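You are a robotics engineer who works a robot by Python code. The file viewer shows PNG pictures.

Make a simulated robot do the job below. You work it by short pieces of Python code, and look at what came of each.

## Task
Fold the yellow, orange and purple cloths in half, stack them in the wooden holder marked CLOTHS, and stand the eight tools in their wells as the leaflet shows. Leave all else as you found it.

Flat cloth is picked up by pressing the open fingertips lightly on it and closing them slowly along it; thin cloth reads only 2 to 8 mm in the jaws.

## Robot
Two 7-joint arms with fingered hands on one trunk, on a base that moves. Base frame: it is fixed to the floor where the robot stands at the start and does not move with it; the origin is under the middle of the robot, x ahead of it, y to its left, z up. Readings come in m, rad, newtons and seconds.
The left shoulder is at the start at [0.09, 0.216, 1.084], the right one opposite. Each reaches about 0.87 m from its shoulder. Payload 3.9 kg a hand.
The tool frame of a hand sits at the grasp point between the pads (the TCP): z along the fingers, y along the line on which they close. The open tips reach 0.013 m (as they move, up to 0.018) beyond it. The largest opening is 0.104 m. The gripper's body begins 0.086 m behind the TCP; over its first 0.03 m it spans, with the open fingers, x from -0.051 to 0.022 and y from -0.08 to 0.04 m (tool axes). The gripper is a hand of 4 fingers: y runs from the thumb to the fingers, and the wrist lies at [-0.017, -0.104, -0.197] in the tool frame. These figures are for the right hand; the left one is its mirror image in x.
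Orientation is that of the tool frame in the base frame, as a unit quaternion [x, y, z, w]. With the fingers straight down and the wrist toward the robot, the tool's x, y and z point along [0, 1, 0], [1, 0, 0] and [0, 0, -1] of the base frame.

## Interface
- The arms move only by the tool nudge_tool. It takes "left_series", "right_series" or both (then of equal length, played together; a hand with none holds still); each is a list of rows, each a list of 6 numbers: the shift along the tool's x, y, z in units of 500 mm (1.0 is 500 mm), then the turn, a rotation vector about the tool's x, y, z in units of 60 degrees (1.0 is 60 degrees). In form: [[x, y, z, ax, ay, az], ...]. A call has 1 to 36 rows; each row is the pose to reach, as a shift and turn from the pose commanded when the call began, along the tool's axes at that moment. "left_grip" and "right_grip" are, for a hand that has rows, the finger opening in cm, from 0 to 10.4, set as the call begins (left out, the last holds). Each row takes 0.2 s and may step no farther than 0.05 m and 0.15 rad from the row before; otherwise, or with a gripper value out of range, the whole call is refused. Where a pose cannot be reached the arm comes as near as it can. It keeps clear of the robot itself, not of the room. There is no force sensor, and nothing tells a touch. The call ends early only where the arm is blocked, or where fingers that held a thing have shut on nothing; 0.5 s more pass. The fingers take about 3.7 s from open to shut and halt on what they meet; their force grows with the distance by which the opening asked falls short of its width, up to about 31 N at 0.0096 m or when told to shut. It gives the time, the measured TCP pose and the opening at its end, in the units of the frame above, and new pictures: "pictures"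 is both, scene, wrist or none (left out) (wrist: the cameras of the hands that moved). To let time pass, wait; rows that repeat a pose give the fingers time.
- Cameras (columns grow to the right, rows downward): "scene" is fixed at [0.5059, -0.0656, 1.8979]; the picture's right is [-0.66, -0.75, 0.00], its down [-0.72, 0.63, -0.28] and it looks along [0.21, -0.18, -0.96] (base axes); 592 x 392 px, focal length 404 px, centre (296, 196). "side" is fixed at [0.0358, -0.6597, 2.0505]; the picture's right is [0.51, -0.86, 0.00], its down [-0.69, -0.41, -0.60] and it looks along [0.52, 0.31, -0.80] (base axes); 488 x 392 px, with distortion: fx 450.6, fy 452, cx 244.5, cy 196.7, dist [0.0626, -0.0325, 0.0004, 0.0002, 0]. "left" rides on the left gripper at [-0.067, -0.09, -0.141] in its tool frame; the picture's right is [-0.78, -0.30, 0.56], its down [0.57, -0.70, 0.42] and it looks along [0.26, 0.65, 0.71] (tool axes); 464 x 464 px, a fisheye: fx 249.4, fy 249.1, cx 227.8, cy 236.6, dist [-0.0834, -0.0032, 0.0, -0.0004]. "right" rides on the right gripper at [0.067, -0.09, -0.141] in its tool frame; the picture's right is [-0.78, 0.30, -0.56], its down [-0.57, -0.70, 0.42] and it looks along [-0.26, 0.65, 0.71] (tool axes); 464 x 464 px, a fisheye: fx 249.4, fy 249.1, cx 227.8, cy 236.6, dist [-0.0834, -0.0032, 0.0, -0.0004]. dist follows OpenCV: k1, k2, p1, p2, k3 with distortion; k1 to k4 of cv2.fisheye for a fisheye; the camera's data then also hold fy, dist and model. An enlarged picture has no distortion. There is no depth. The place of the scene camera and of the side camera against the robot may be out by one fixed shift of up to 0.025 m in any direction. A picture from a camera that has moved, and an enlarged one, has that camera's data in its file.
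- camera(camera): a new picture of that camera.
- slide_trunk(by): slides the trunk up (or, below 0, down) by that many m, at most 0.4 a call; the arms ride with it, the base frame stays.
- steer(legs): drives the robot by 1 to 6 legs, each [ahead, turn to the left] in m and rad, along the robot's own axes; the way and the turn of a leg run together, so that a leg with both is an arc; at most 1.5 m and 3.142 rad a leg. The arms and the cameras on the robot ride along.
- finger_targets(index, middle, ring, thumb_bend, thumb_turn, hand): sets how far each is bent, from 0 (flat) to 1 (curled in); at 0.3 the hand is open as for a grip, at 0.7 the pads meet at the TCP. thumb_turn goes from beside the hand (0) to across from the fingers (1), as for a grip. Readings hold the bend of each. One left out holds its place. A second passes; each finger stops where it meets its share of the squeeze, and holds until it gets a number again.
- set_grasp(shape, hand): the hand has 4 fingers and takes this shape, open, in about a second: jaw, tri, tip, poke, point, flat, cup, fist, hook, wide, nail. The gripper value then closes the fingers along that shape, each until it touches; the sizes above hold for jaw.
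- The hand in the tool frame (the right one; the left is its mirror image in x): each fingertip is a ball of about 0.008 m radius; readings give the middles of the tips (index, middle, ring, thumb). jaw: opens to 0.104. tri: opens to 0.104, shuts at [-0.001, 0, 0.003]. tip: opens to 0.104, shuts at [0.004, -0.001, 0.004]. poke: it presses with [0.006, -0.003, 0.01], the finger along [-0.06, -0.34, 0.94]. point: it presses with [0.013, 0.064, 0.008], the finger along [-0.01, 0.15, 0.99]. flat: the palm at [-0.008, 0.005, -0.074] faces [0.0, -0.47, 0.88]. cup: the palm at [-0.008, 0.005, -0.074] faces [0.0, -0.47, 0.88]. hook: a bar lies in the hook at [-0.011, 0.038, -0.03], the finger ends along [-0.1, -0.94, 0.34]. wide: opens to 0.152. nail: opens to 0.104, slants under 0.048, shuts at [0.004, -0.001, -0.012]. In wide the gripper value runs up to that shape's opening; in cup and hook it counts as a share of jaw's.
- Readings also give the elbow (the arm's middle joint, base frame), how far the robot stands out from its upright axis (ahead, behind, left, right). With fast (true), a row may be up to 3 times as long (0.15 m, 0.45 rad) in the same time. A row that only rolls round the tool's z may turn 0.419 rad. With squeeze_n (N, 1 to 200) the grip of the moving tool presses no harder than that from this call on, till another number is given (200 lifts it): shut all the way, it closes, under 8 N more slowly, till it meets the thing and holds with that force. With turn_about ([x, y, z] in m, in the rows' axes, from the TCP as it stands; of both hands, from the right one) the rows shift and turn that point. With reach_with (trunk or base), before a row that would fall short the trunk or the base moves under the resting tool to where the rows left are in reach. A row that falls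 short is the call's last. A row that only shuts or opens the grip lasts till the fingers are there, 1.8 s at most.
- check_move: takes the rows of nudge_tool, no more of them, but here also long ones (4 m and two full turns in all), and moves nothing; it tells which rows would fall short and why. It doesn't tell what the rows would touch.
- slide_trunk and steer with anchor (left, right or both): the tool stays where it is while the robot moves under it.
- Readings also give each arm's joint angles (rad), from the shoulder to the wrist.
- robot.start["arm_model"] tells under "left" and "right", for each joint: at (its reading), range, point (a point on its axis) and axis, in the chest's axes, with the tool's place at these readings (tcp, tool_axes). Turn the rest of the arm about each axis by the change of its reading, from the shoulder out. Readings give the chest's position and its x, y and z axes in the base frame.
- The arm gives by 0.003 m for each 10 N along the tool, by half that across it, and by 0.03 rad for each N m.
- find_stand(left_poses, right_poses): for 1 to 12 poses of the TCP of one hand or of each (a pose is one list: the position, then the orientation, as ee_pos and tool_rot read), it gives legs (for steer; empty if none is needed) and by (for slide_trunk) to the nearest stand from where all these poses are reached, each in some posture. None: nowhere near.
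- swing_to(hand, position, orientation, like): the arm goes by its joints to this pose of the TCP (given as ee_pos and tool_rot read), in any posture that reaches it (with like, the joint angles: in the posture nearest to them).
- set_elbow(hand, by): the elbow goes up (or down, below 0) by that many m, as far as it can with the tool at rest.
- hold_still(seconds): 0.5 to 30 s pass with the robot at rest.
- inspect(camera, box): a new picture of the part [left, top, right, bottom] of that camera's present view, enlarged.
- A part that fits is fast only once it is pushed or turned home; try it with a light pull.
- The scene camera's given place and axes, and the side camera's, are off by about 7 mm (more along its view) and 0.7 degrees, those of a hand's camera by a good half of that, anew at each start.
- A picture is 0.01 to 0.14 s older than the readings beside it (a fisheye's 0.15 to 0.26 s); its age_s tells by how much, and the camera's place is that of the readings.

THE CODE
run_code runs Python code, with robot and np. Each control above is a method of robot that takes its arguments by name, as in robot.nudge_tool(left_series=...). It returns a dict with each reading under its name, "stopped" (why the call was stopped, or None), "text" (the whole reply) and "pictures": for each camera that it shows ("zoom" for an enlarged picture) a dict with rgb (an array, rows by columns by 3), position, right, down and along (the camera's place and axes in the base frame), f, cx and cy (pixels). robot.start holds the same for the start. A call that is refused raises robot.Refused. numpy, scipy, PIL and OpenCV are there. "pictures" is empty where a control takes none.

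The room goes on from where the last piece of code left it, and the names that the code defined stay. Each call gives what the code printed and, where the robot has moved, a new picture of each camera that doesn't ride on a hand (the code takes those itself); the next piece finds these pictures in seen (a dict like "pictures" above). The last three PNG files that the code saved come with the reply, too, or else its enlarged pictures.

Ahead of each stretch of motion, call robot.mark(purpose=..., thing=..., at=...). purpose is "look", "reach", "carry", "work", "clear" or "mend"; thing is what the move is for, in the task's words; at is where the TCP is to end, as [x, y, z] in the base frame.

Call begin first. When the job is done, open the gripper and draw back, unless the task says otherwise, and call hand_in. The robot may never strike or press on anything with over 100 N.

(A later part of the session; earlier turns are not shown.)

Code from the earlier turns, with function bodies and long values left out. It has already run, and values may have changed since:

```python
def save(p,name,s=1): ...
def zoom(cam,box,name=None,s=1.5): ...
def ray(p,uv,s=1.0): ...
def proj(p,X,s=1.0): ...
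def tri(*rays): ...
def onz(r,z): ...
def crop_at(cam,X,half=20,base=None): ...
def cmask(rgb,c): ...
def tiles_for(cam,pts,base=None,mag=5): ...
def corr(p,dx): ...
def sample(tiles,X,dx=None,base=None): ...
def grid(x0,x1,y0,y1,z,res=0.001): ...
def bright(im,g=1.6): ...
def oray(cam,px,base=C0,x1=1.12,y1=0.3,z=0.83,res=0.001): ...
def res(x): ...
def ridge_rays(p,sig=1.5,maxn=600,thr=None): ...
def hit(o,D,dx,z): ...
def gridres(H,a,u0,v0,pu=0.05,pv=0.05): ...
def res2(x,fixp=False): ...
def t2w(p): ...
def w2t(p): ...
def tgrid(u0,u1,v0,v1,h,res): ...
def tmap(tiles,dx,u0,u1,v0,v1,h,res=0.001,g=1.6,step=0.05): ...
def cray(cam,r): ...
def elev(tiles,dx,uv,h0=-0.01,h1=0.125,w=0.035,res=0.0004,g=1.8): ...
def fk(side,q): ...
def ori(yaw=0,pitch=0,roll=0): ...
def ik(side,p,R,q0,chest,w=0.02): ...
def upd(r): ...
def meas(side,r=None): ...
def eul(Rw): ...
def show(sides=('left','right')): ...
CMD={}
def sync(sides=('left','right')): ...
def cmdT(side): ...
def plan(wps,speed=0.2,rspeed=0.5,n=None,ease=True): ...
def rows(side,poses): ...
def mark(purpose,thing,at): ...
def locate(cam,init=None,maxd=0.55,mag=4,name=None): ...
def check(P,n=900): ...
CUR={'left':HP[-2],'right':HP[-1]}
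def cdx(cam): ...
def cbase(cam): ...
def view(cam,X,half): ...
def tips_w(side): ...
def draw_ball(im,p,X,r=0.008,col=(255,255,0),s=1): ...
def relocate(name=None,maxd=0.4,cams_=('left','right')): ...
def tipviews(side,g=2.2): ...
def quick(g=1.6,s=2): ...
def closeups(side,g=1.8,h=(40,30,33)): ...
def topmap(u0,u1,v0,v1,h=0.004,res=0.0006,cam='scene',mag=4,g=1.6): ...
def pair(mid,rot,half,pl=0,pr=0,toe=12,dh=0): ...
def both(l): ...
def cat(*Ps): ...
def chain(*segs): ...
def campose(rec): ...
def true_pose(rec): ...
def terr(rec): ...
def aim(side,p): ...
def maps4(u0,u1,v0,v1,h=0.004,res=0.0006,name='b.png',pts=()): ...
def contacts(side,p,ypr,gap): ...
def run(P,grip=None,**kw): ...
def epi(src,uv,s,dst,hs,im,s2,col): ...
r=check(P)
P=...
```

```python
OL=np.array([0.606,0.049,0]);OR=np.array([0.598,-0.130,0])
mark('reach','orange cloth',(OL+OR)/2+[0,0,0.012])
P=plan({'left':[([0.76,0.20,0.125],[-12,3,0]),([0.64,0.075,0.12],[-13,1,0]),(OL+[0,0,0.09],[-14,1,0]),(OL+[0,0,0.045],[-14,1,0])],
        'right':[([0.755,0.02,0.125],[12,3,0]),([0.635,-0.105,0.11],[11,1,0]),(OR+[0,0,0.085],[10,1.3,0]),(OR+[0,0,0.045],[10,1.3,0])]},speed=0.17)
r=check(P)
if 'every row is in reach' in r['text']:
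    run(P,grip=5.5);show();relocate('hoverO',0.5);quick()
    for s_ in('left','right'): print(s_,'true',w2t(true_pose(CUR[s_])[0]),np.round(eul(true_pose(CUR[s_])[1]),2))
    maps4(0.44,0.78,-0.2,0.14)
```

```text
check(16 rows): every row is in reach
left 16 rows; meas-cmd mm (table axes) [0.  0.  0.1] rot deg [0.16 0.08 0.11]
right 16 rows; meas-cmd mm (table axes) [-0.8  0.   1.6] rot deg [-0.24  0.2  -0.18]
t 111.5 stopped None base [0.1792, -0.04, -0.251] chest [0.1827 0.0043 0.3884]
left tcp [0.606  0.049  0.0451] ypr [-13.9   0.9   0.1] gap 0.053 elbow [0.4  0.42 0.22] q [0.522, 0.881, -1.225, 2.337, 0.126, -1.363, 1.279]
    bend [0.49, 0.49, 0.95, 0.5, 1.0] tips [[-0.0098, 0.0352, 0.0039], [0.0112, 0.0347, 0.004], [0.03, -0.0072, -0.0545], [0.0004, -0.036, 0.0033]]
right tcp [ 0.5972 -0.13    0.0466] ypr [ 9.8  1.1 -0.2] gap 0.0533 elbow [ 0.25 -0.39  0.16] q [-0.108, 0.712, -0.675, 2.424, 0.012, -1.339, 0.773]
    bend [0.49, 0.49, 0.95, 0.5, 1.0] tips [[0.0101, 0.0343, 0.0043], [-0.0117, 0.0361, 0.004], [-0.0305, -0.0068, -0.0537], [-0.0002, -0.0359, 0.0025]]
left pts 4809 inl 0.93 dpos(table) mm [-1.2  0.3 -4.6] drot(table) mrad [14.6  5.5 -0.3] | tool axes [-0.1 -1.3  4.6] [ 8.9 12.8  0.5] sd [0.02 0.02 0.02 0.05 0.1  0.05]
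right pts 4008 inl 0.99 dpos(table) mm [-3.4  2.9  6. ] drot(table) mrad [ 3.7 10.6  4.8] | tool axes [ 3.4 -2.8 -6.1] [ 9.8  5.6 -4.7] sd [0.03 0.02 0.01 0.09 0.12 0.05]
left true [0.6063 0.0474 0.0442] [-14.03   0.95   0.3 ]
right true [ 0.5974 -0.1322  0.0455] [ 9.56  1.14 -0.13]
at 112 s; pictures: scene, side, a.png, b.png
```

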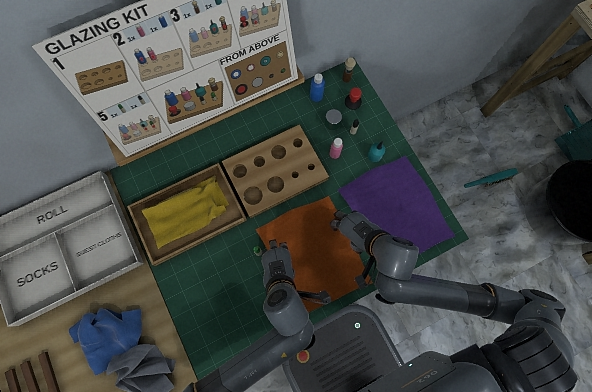

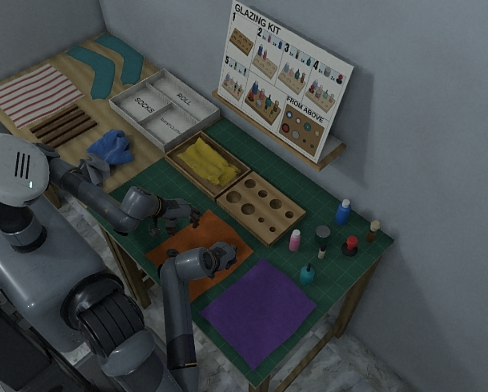

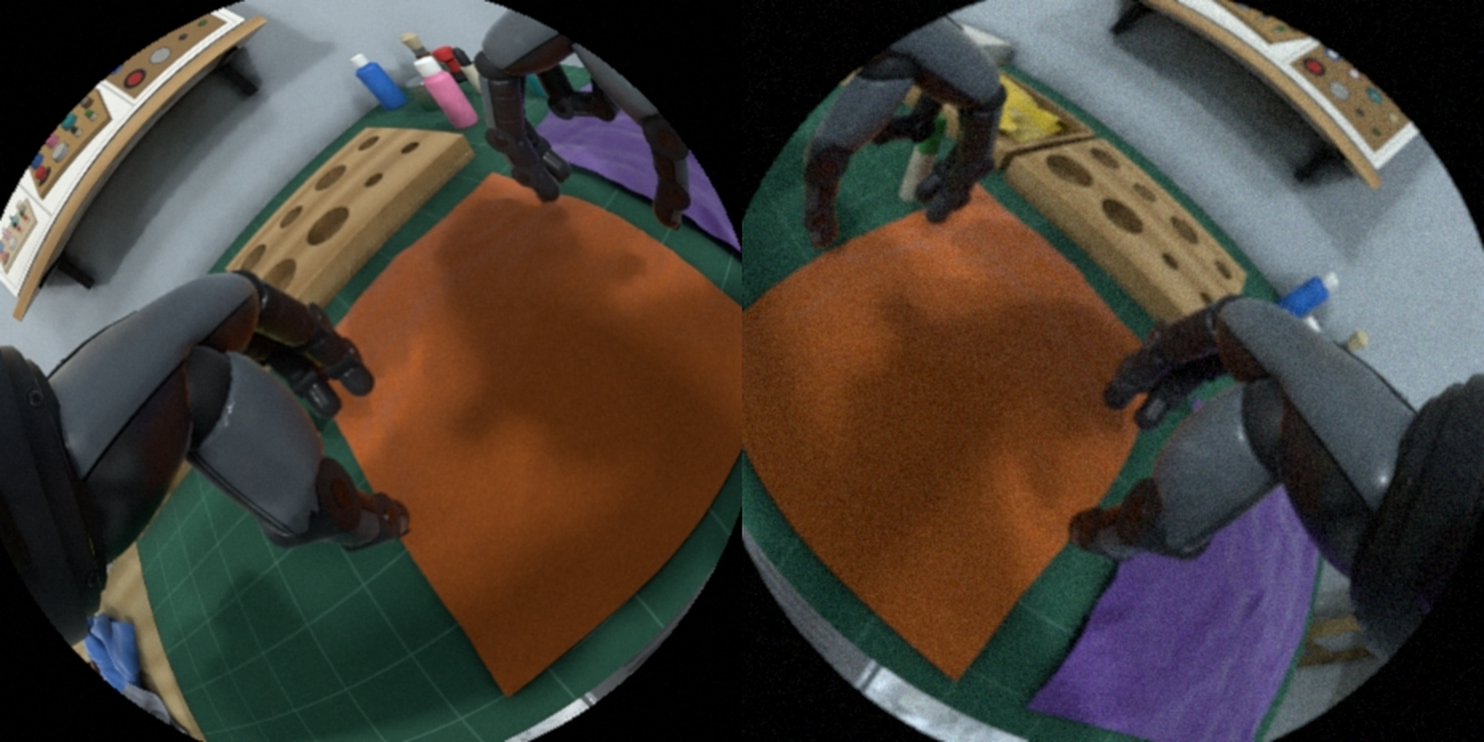

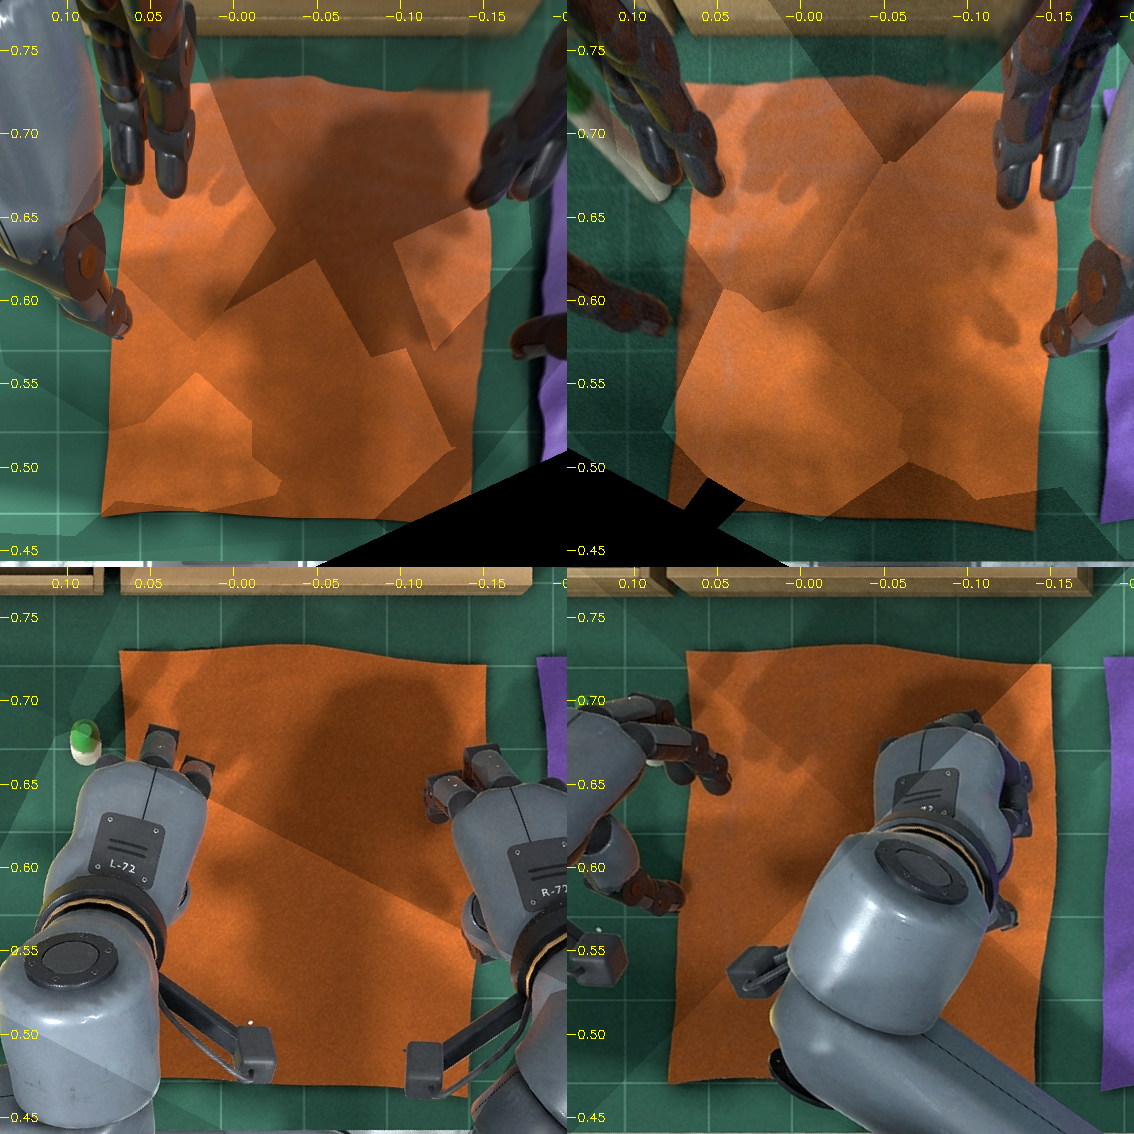

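```python
tl=aim('left',[0.605,0.048,0.0127-0.0022]);tr=aim('right',[0.597,-0.127,0.0106-0.0022])
mark('reach','orange cloth',(tl+tr)/2)
P=plan({'left':[(tl+[0,0,0.012],[-8,0.8,0]),(tl,[-8,0.8,0])],'right':[(tr+[0,0,0.012],[4,1.5,0]),(tr,[4,1.5,0])]},speed=0.05)
r=check(P)
if 'every row is in reach' in r['text']:
    run(P);show();relocate('pressO',0.45)
    for s_ in('left','right'): print(s_,'true',w2t(true_pose(CUR[s_])[0]),np.round(eul(true_pose(CUR[s_])[1]),2))
    save(np.vstack([closeups('left',h=(60,45,33)),closeups('right',h=(60,45,33))]),'b.png')
```

```text
check(5 rows): every row is in reach
left 5 rows; meas-cmd mm (table axes) [ 0.7 -0.   2.3] rot deg [-0.   -0.03  0.02]
right 5 rows; meas-cmd mm (table axes) [-1.3  0.2  4. ] rot deg [-0.44  0.05  0.05]
t 113.0 stopped None base [0.1792, -0.04, -0.251] chest [0.1817 0.0046 0.3887]
left tcp [0.6054 0.0496 0.0136] ypr [-8.   0.8 -0. ] gap 0.0541 elbow [0.39 0.41 0.2 ] q [0.471, 0.819, -1.26, 2.25, 0.028, -1.381, 1.368]
    bend [0.49, 0.49, 0.95, 0.49, 1.0] tips [[-0.0098, 0.0352, 0.0039], [0.0112, 0.0347, 0.004], [0.03, -0.0072, -0.0545], [0.0016, -0.0358, 0.0033]]
right tcp [ 0.5963 -0.1246  0.0119] ypr [ 4.1  1.4 -0.4] gap 0.0538 elbow [ 0.24 -0.38  0.15] q [-0.136, 0.646, -0.745, 2.318, -0.143, -1.304, 0.878]
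    bend [0.49, 0.49, 0.95, 0.5, 1.0] tips [[0.0101, 0.0343, 0.0043], [-0.0117, 0.0361, 0.004], [-0.0305, -0.0068, -0.0537], [-0.0002, -0.0359, 0.0025]]
left pts 4856 inl 0.95 dpos(table) mm [-1.3  0.  -4.9] drot(table) mrad [14.2  6.3 -1.4] | tool axes [-0.1 -1.4  4.9] [ 8.2 13.2  1.5] sd [0.02 0.01 0.02 0.05 0.09 0.06]
right pts 3252 inl 0.98 dpos(table) mm [-2.1  3.4  5.6] drot(table) mrad [4.3 9.3 3.5] | tool axes [ 3.5 -1.7 -5.6] [ 8.9  5.  -3.5] sd [0.04 0.03 0.01 0.15 0.21 0.07]
left true [0.6059 0.0481 0.0126] [-8.1   0.93  0.16]
right true [ 0.5973 -0.1266  0.0104] [ 3.62  1.58 -0.36]
at 113 s; pictures: scene, side, b.png
```

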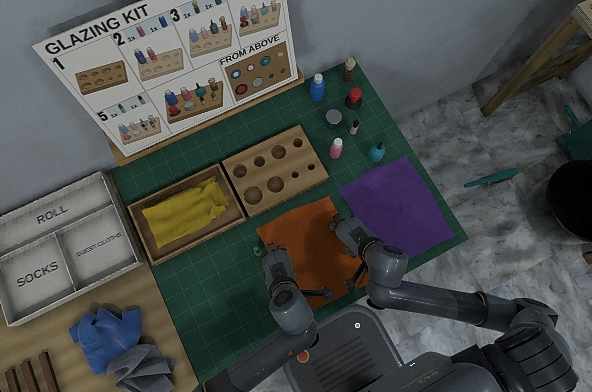

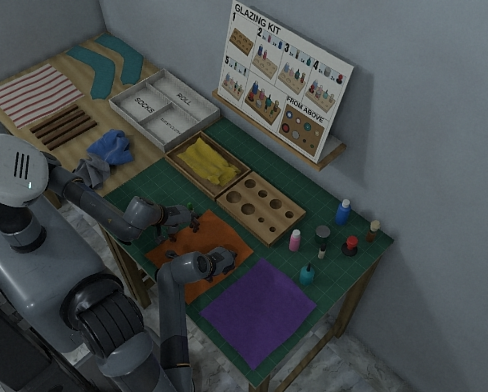

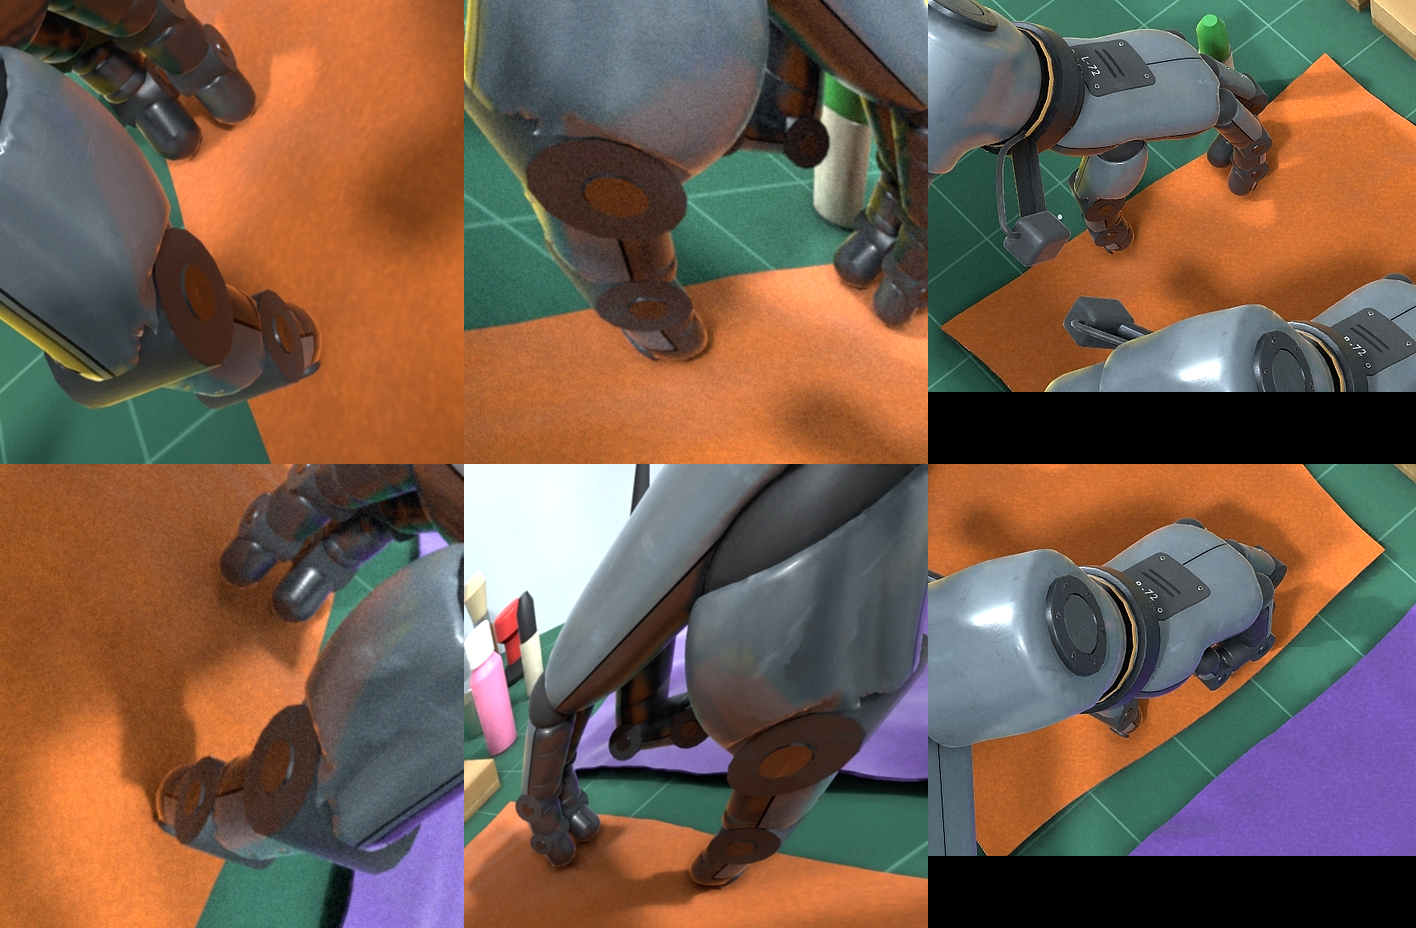

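```python
mark('work','orange cloth (pinch its middle line)',(tl+tr)/2)
PRESS=dict(CMD)
run({k:[PRESS[k]]*5 for k in('left','right')},grip=2.6);show();relocate('halfO',0.45)
save(np.vstack([closeups('left',h=(45,40,33)),closeups('right',h=(45,40,33))]),'a.png')
maps4(0.44,0.78,-0.2,0.14)
```

```text
left 5 rows; meas-cmd mm (table axes) [-0.2  0.2  2.5] rot deg [-0.   -0.03  0.02]
right 5 rows; meas-cmd mm (table axes) [0.2 0.8 4.2] rot deg [ 0.06 -0.04  0.06]
STOPPED stopped in row 4 (right hand): the held thing left the tool; the commanded pose is now the measured one
t 115.5 stopped stopped in row 4 (right hand): the held thing left the tool; the commanded pose is now the measured one base [0.1792, -0.04, -0.251] chest [0.1825 0.0045 0.3886]
left tcp [0.6045 0.0498 0.0138] ypr [-8.   0.8 -0. ] gap 0.0286 elbow [0.39 0.41 0.2 ] q [0.469, 0.82, -1.26, 2.253, 0.026, -1.382, 1.367]
    bend [0.56, 0.6, 0.95, 0.6, 1.0] tips [[-0.0093, 0.0259, 0.004], [0.0113, 0.0209, 0.0043], [0.03, -0.0072, -0.0545], [0.0006, -0.0232, 0.0033]]
right tcp [ 0.5978 -0.124   0.0121] ypr [4.1 1.5 0.1] gap 0.0252 elbow [ 0.24 -0.38  0.15] q [-0.138, 0.646, -0.738, 2.321, -0.138, -1.297, 0.878]
    bend [0.6, 0.59, 0.95, 0.61, 1.0] tips [[0.0093, 0.0209, 0.0033], [-0.0111, 0.0225, 0.0045], [-0.0305, -0.0068, -0.0537], [-0.0004, -0.0233, 0.0034]]
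left pts 5503 inl 0.95 dpos(table) mm [-1.1  0.1 -5. ] drot(table) mrad [14.   6.5 -1.1] | tool axes [-0.1 -1.1  5. ] [ 8.4 12.9  1.3] sd [0.02 0.02 0.02 0.04 0.09 0.05]
right pts 3742 inl 0.99 dpos(table) mm [-1.8  3.1  5.7] drot(table) mrad [ 4.6 11.   4.2] | tool axes [ 3.2 -1.5 -5.7] [10.7  5.5 -4.1] sd [0.03 0.03 0.01 0.12 0.17 0.07]
at 116 s; pictures: scene, side, a.png, b.png
```

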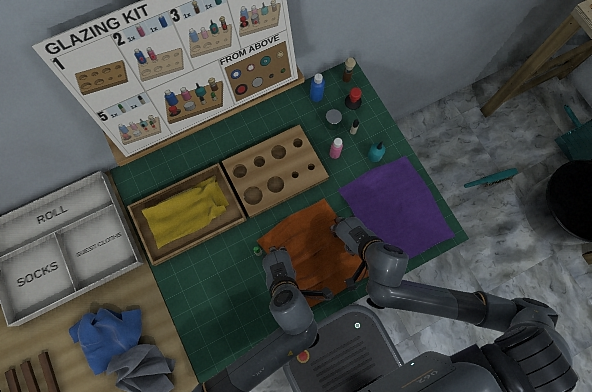

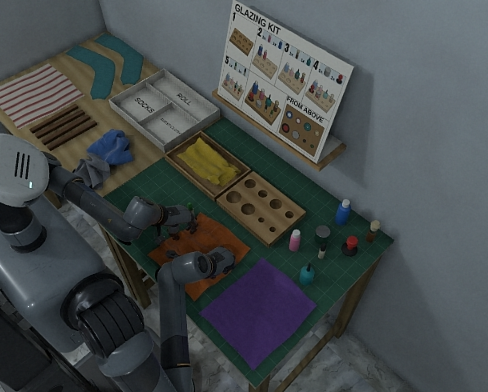

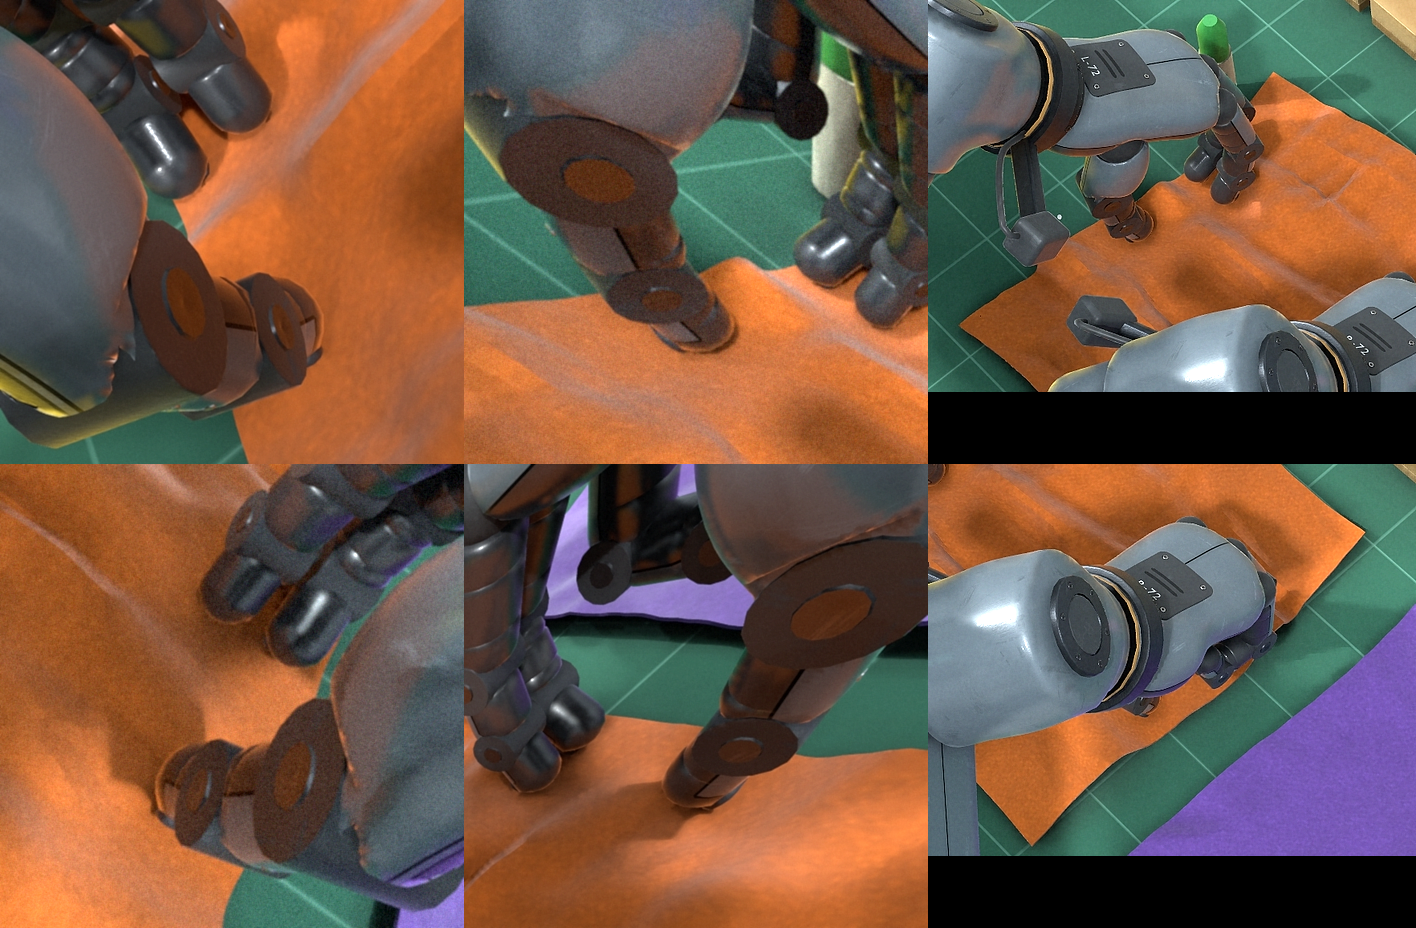

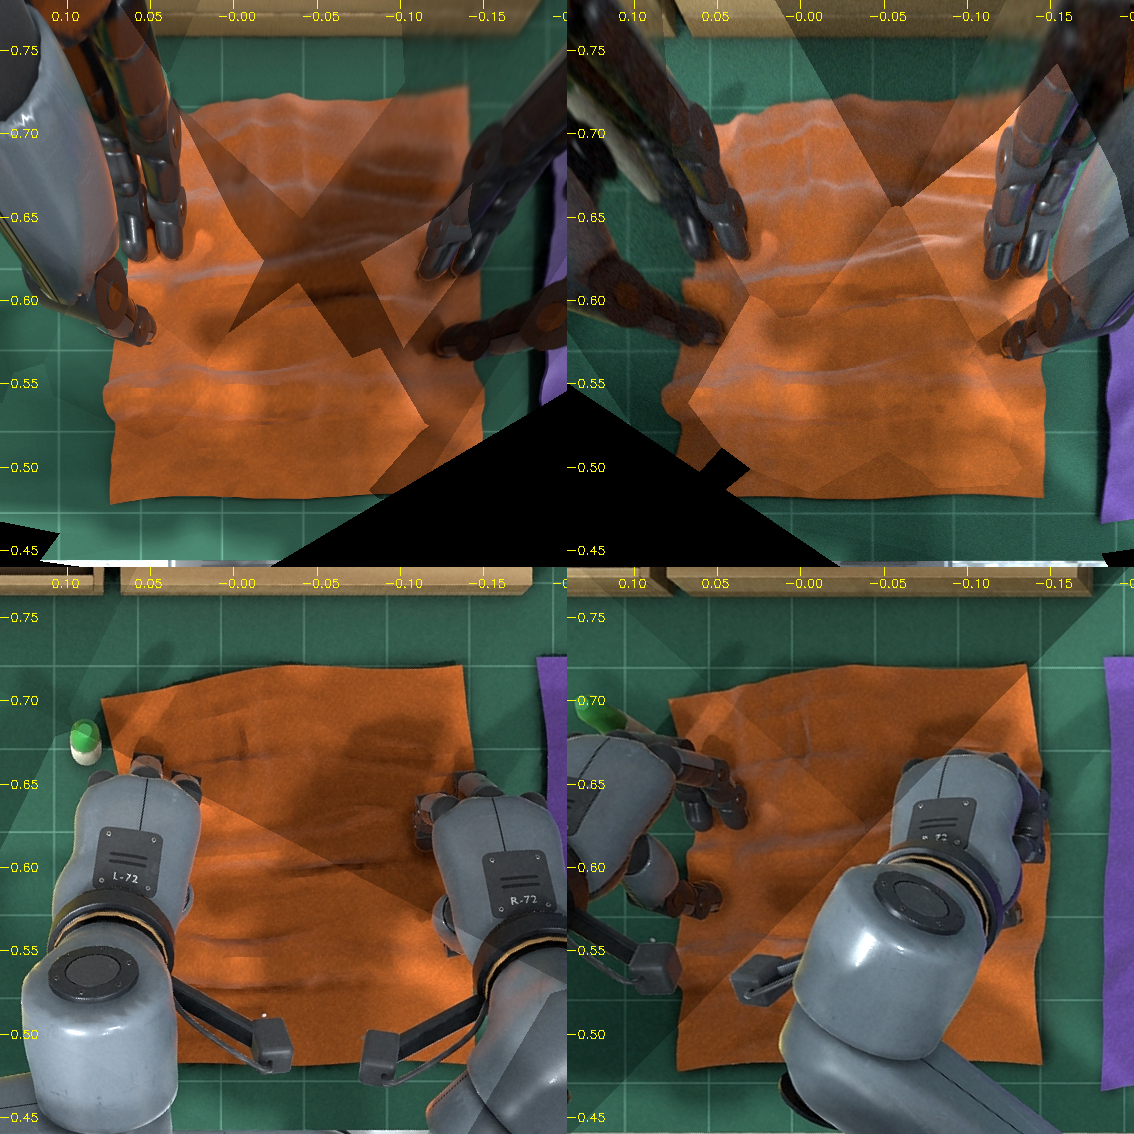

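```python
P={k:[(PRESS[k][0]+[0,0,0.0006],PRESS[k][1])]*7 for k in('left','right')}
run(P,grip=0);show();relocate('shutO',0.45)
save(np.vstack([closeups('left',h=(45,40,33)),closeups('right',h=(45,40,33))]),'a.png')
maps4(0.44,0.78,-0.2,0.14)
```

```text
left 7 rows; meas-cmd mm (table axes) [-1.  -0.2  1.8] rot deg [-0.08 -0.11 -0.07]
right 7 rows; meas-cmd mm (table axes) [-1.9  0.8  2.8] rot deg [0.2  0.15 0.06]
t 118.0 stopped None base [0.1792, -0.04, -0.251] chest [0.1807 0.0047 0.3883]
left tcp [0.6036 0.0495 0.0137] ypr [-8.1  0.9 -0.1] gap 0.0265 elbow [0.39 0.41 0.2 ] q [0.469, 0.819, -1.26, 2.251, 0.023, -1.381, 1.368]
    bend [0.6, 0.6, 0.95, 0.6, 1.0] tips [[-0.0096, 0.0213, 0.0038], [0.0113, 0.0209, 0.0043], [0.03, -0.0072, -0.0545], [0.0003, -0.0205, 0.0035]]
right tcp [ 0.5957 -0.1241  0.0113] ypr [4.1 1.4 0.2] gap 0.0 elbow [ 0.23 -0.38  0.15] q [-0.141, 0.648, -0.738, 2.32, -0.136, -1.292, 0.876]
    bend [0.72, 0.72, 0.98, 0.63, 1.0] tips [[0.0067, -0.0016, 0.0014], [-0.0106, -0.0003, 0.0017], [-0.0302, -0.0069, -0.0582], [0.0001, -0.016, 0.002]]
left pts 5659 inl 0.95 dpos(table) mm [-0.8 -0.  -5. ] drot(table) mrad [13.9  6.9 -1.1] | tool axes [-0.1 -0.9  5. ] [ 8.8 12.8  1.3] sd [0.02 0.02 0.02 0.04 0.1  0.05]
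right pts 3941 inl 0.99 dpos(table) mm [-2.2  3.2  5.6] drot(table) mrad [ 3.7 12.   4.1] | tool axes [ 3.4 -1.9 -5.6] [11.8  4.7 -3.9] sd [0.03 0.02 0.01 0.11 0.14 0.06]
at 118 s; pictures: scene, side, a.png, b.png
```

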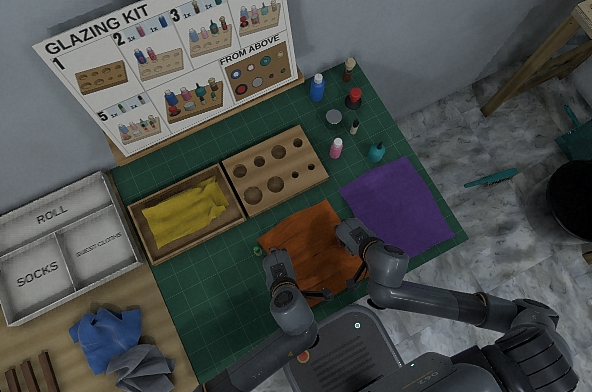

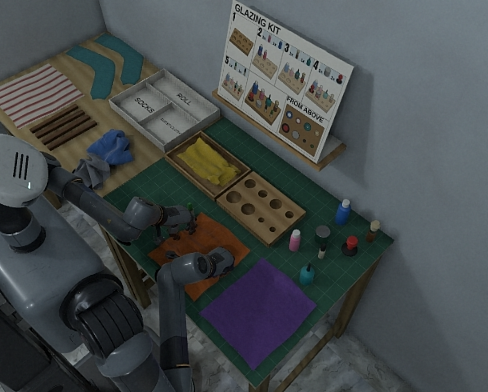

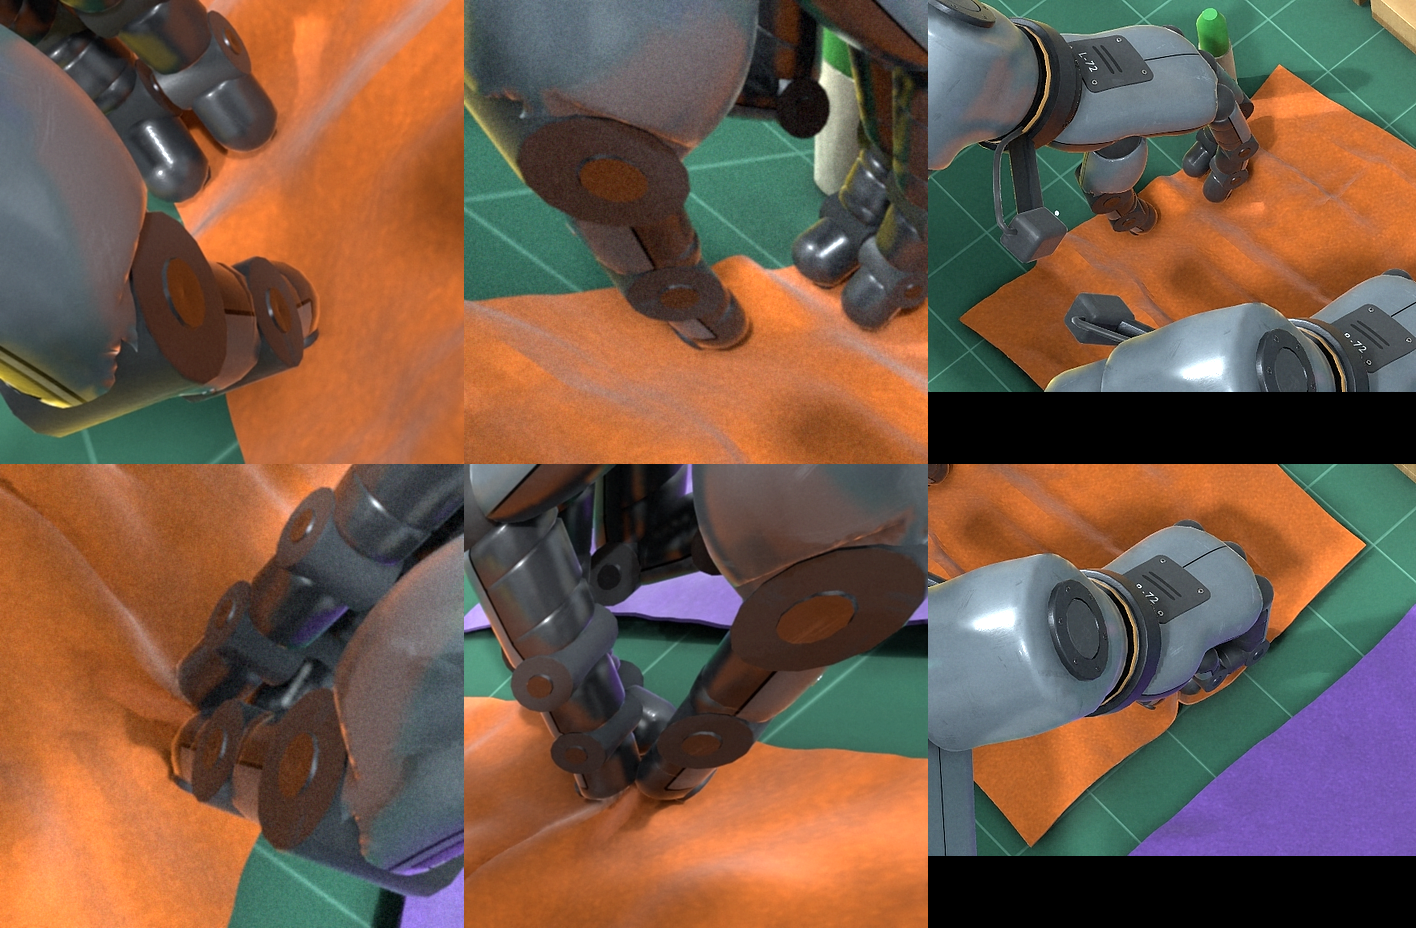

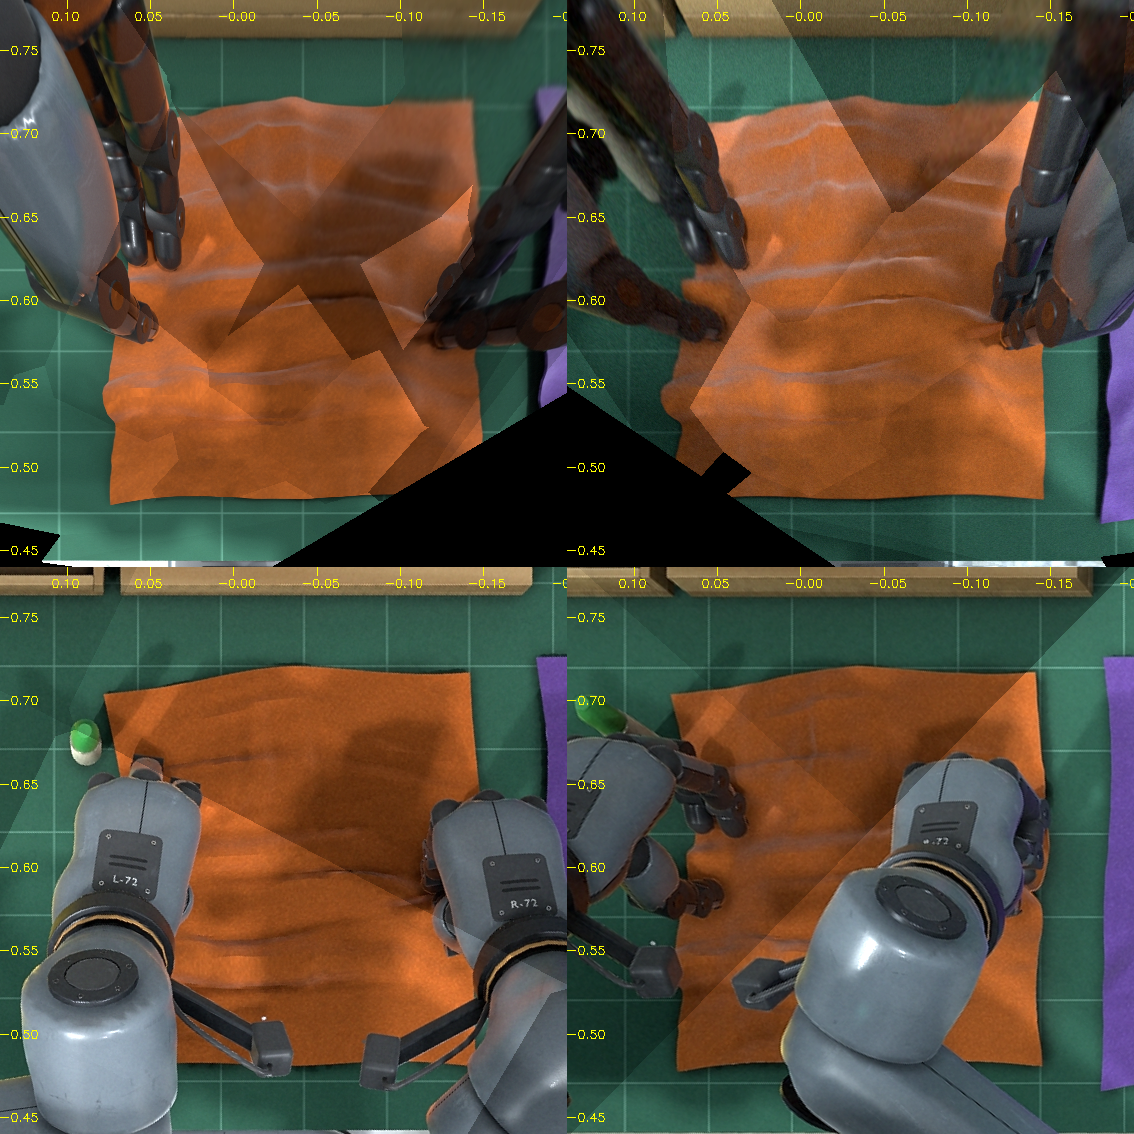

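```python
P={'left':[(CMD['left'][0]+[0,0,0.0011],CMD['left'][1])]*7}
run(P,grip=0);show()
save(np.vstack([closeups('left',h=(45,40,33)),closeups('right',h=(45,40,33))]),'a.png')
maps4(0.44,0.78,-0.2,0.14)
```

```text
left 7 rows; meas-cmd mm (table axes) [-0.2  0.1  0.6] rot deg [-0.   -0.03  0.02]
t 119.7 stopped None base [0.1792, -0.04, -0.251] chest [0.1811 0.0046 0.3883]
left tcp [0.6045 0.0497 0.0136] ypr [-8.   0.8 -0. ] gap 0.0273 elbow [0.39 0.41 0.2 ] q [0.471, 0.819, -1.258, 2.25, 0.028, -1.381, 1.367]
    bend [0.6, 0.6, 0.95, 0.59, 1.0] tips [[-0.0096, 0.0213, 0.0038], [0.0113, 0.0209, 0.0043], [0.03, -0.0072, -0.0545], [0.0004, -0.0222, 0.0024]]
right tcp [ 0.5964 -0.1244  0.012 ] ypr [4.1 1.6 0.1] gap 0.0 elbow [ 0.23 -0.38  0.15] q [-0.141, 0.648, -0.738, 2.32, -0.138, -1.292, 0.876]
    bend [0.71, 0.72, 1.0, 0.64, 1.0] tips [[0.0068, -0.0006, 0.0023], [-0.0104, -0.0012, 0.0022], [-0.0302, -0.0047, -0.0648], [0.0004, -0.0155, 0.0036]]
at 120 s; pictures: scene, side, a.png, b.png
```

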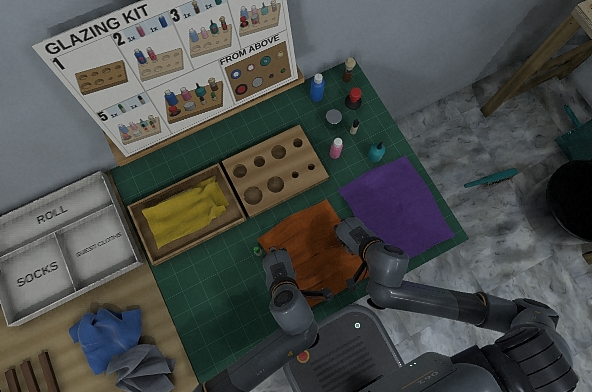

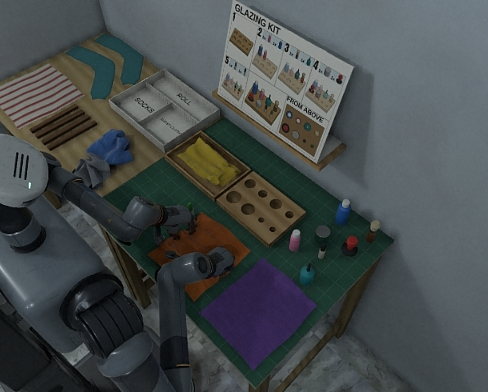

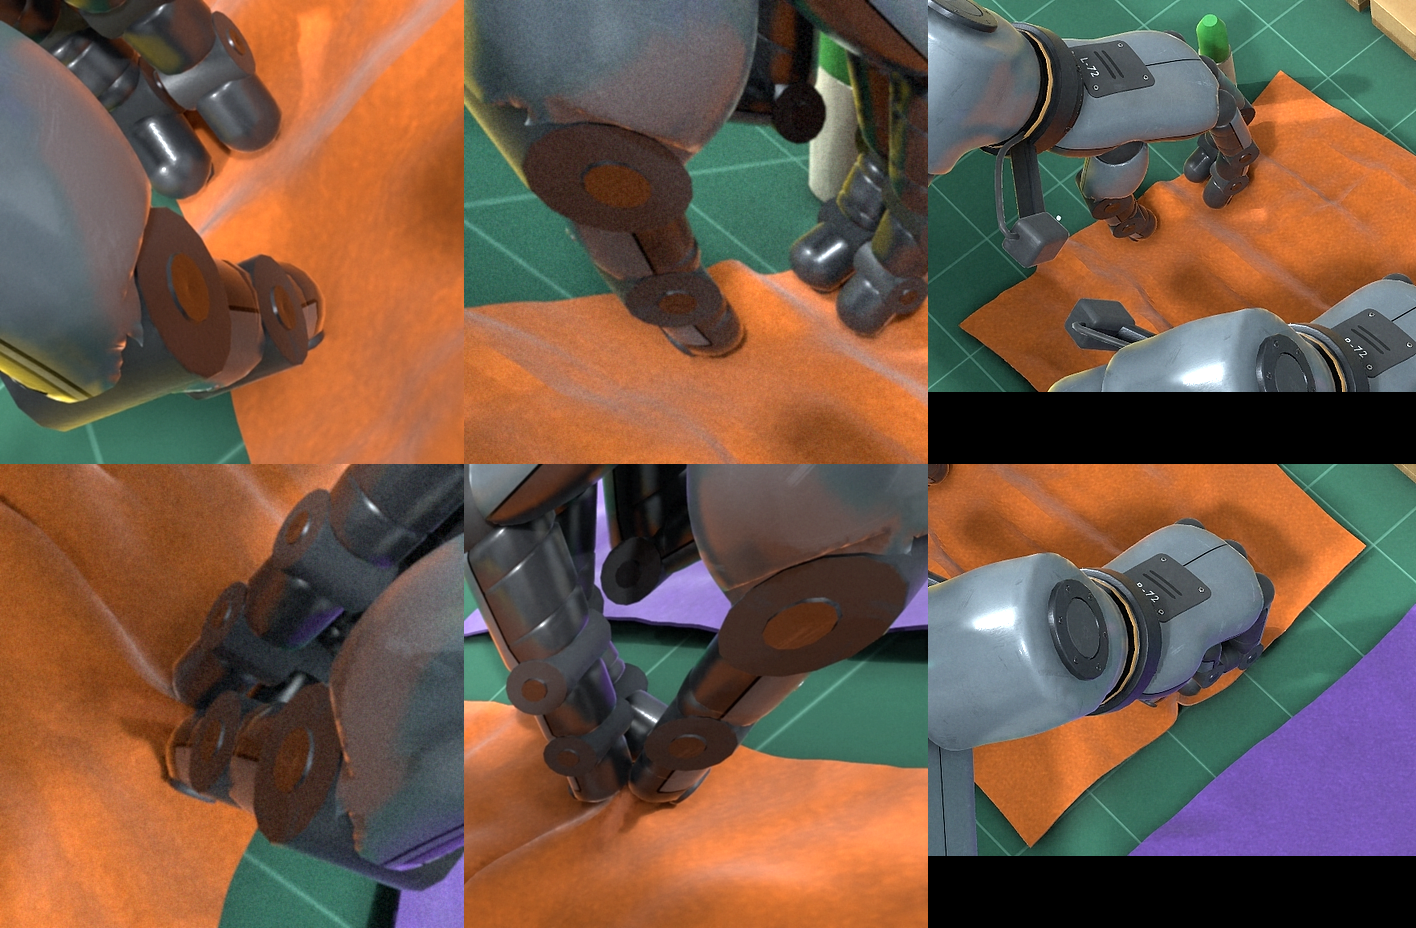

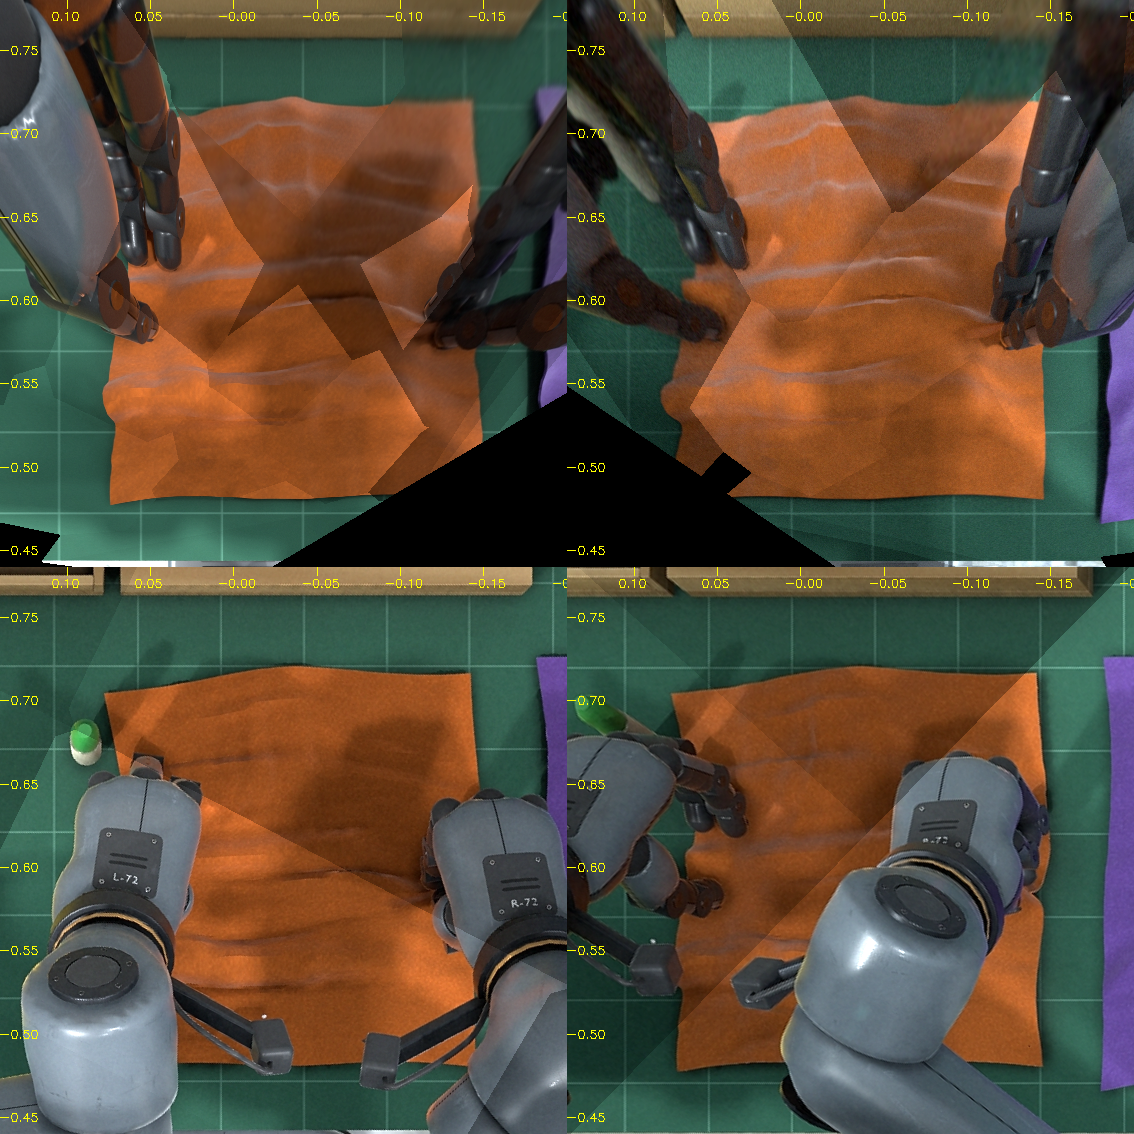

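```python
mark('mend','orange cloth (left fingers halted short)',cmdT('left')[0])
pp=(PRESS['left'][0]+[0,0,0.0009],PRESS['left'][1])
run({'left':[pp]},grip=3.2);show(['left'])
run({'left':[pp]*7},grip=0);show(['left'])
save(np.vstack([closeups('left',h=(45,40,33)),closeups('right',h=(45,40,33))]),'a.png')
relocate('shutO2',0.45);maps4(0.44,0.78,-0.2,0.14)
```

```text
left 1 rows; meas-cmd mm (table axes) [-0.3 -0.2  1.4] rot deg [-0.08 -0.11  0.02]
t 120.6 stopped None base [0.1792, -0.04, -0.251] chest [0.1808 0.0048 0.3884]
left tcp [0.6044 0.0494 0.0136] ypr [-8.   0.9 -0.1] gap 0.0333 elbow [0.39 0.41 0.2 ] q [0.471, 0.817, -1.26, 2.25, 0.024, -1.382, 1.367]
    bend [0.57, 0.57, 0.95, 0.57, 1.0] tips [[-0.0084, 0.0248, 0.0046], [0.011, 0.0244, 0.0033], [0.03, -0.0072, -0.0545], [-0.0005, -0.0246, 0.0037]]
left 7 rows; meas-cmd mm (table axes) [ 0.1 -0.5  2.2] rot deg [-0.24 -0.12 -0.08]
t 122.9 stopped None base [0.1792, -0.04, -0.251] chest [0.181  0.0047 0.3884]
left tcp [0.6048 0.0491 0.0144] ypr [-8.1  1.  -0.2] gap 0.0013 elbow [0.39 0.41 0.2 ] q [0.469, 0.819, -1.258, 2.251, 0.024, -1.379, 1.367]
    bend [0.68, 0.71, 1.0, 0.75, 1.0] tips [[-0.0083, 0.011, 0.0036], [0.0114, 0.0044, 0.0017], [0.0298, -0.0056, -0.0647], [-0.002, 0.0031, -0.0026]]
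left pts 6015 inl 0.95 dpos(table) mm [-1.   0.  -5.3] drot(table) mrad [14.6  7.5 -1. ] | tool axes [-0.1 -1.1  5.3] [ 9.5 13.4  1.2] sd [0.02 0.02 0.02 0.04 0.09 0.05]
right pts 3959 inl 0.99 dpos(table) mm [-2.2  3.2  5.6] drot(table) mrad [ 4.4 10.9  4.1] | tool axes [ 3.4 -1.8 -5.6] [10.6  5.2 -3.9] sd [0.03 0.02 0.01 0.1  0.13 0.06]
at 123 s; pictures: scene, side, a.png, b.png
```

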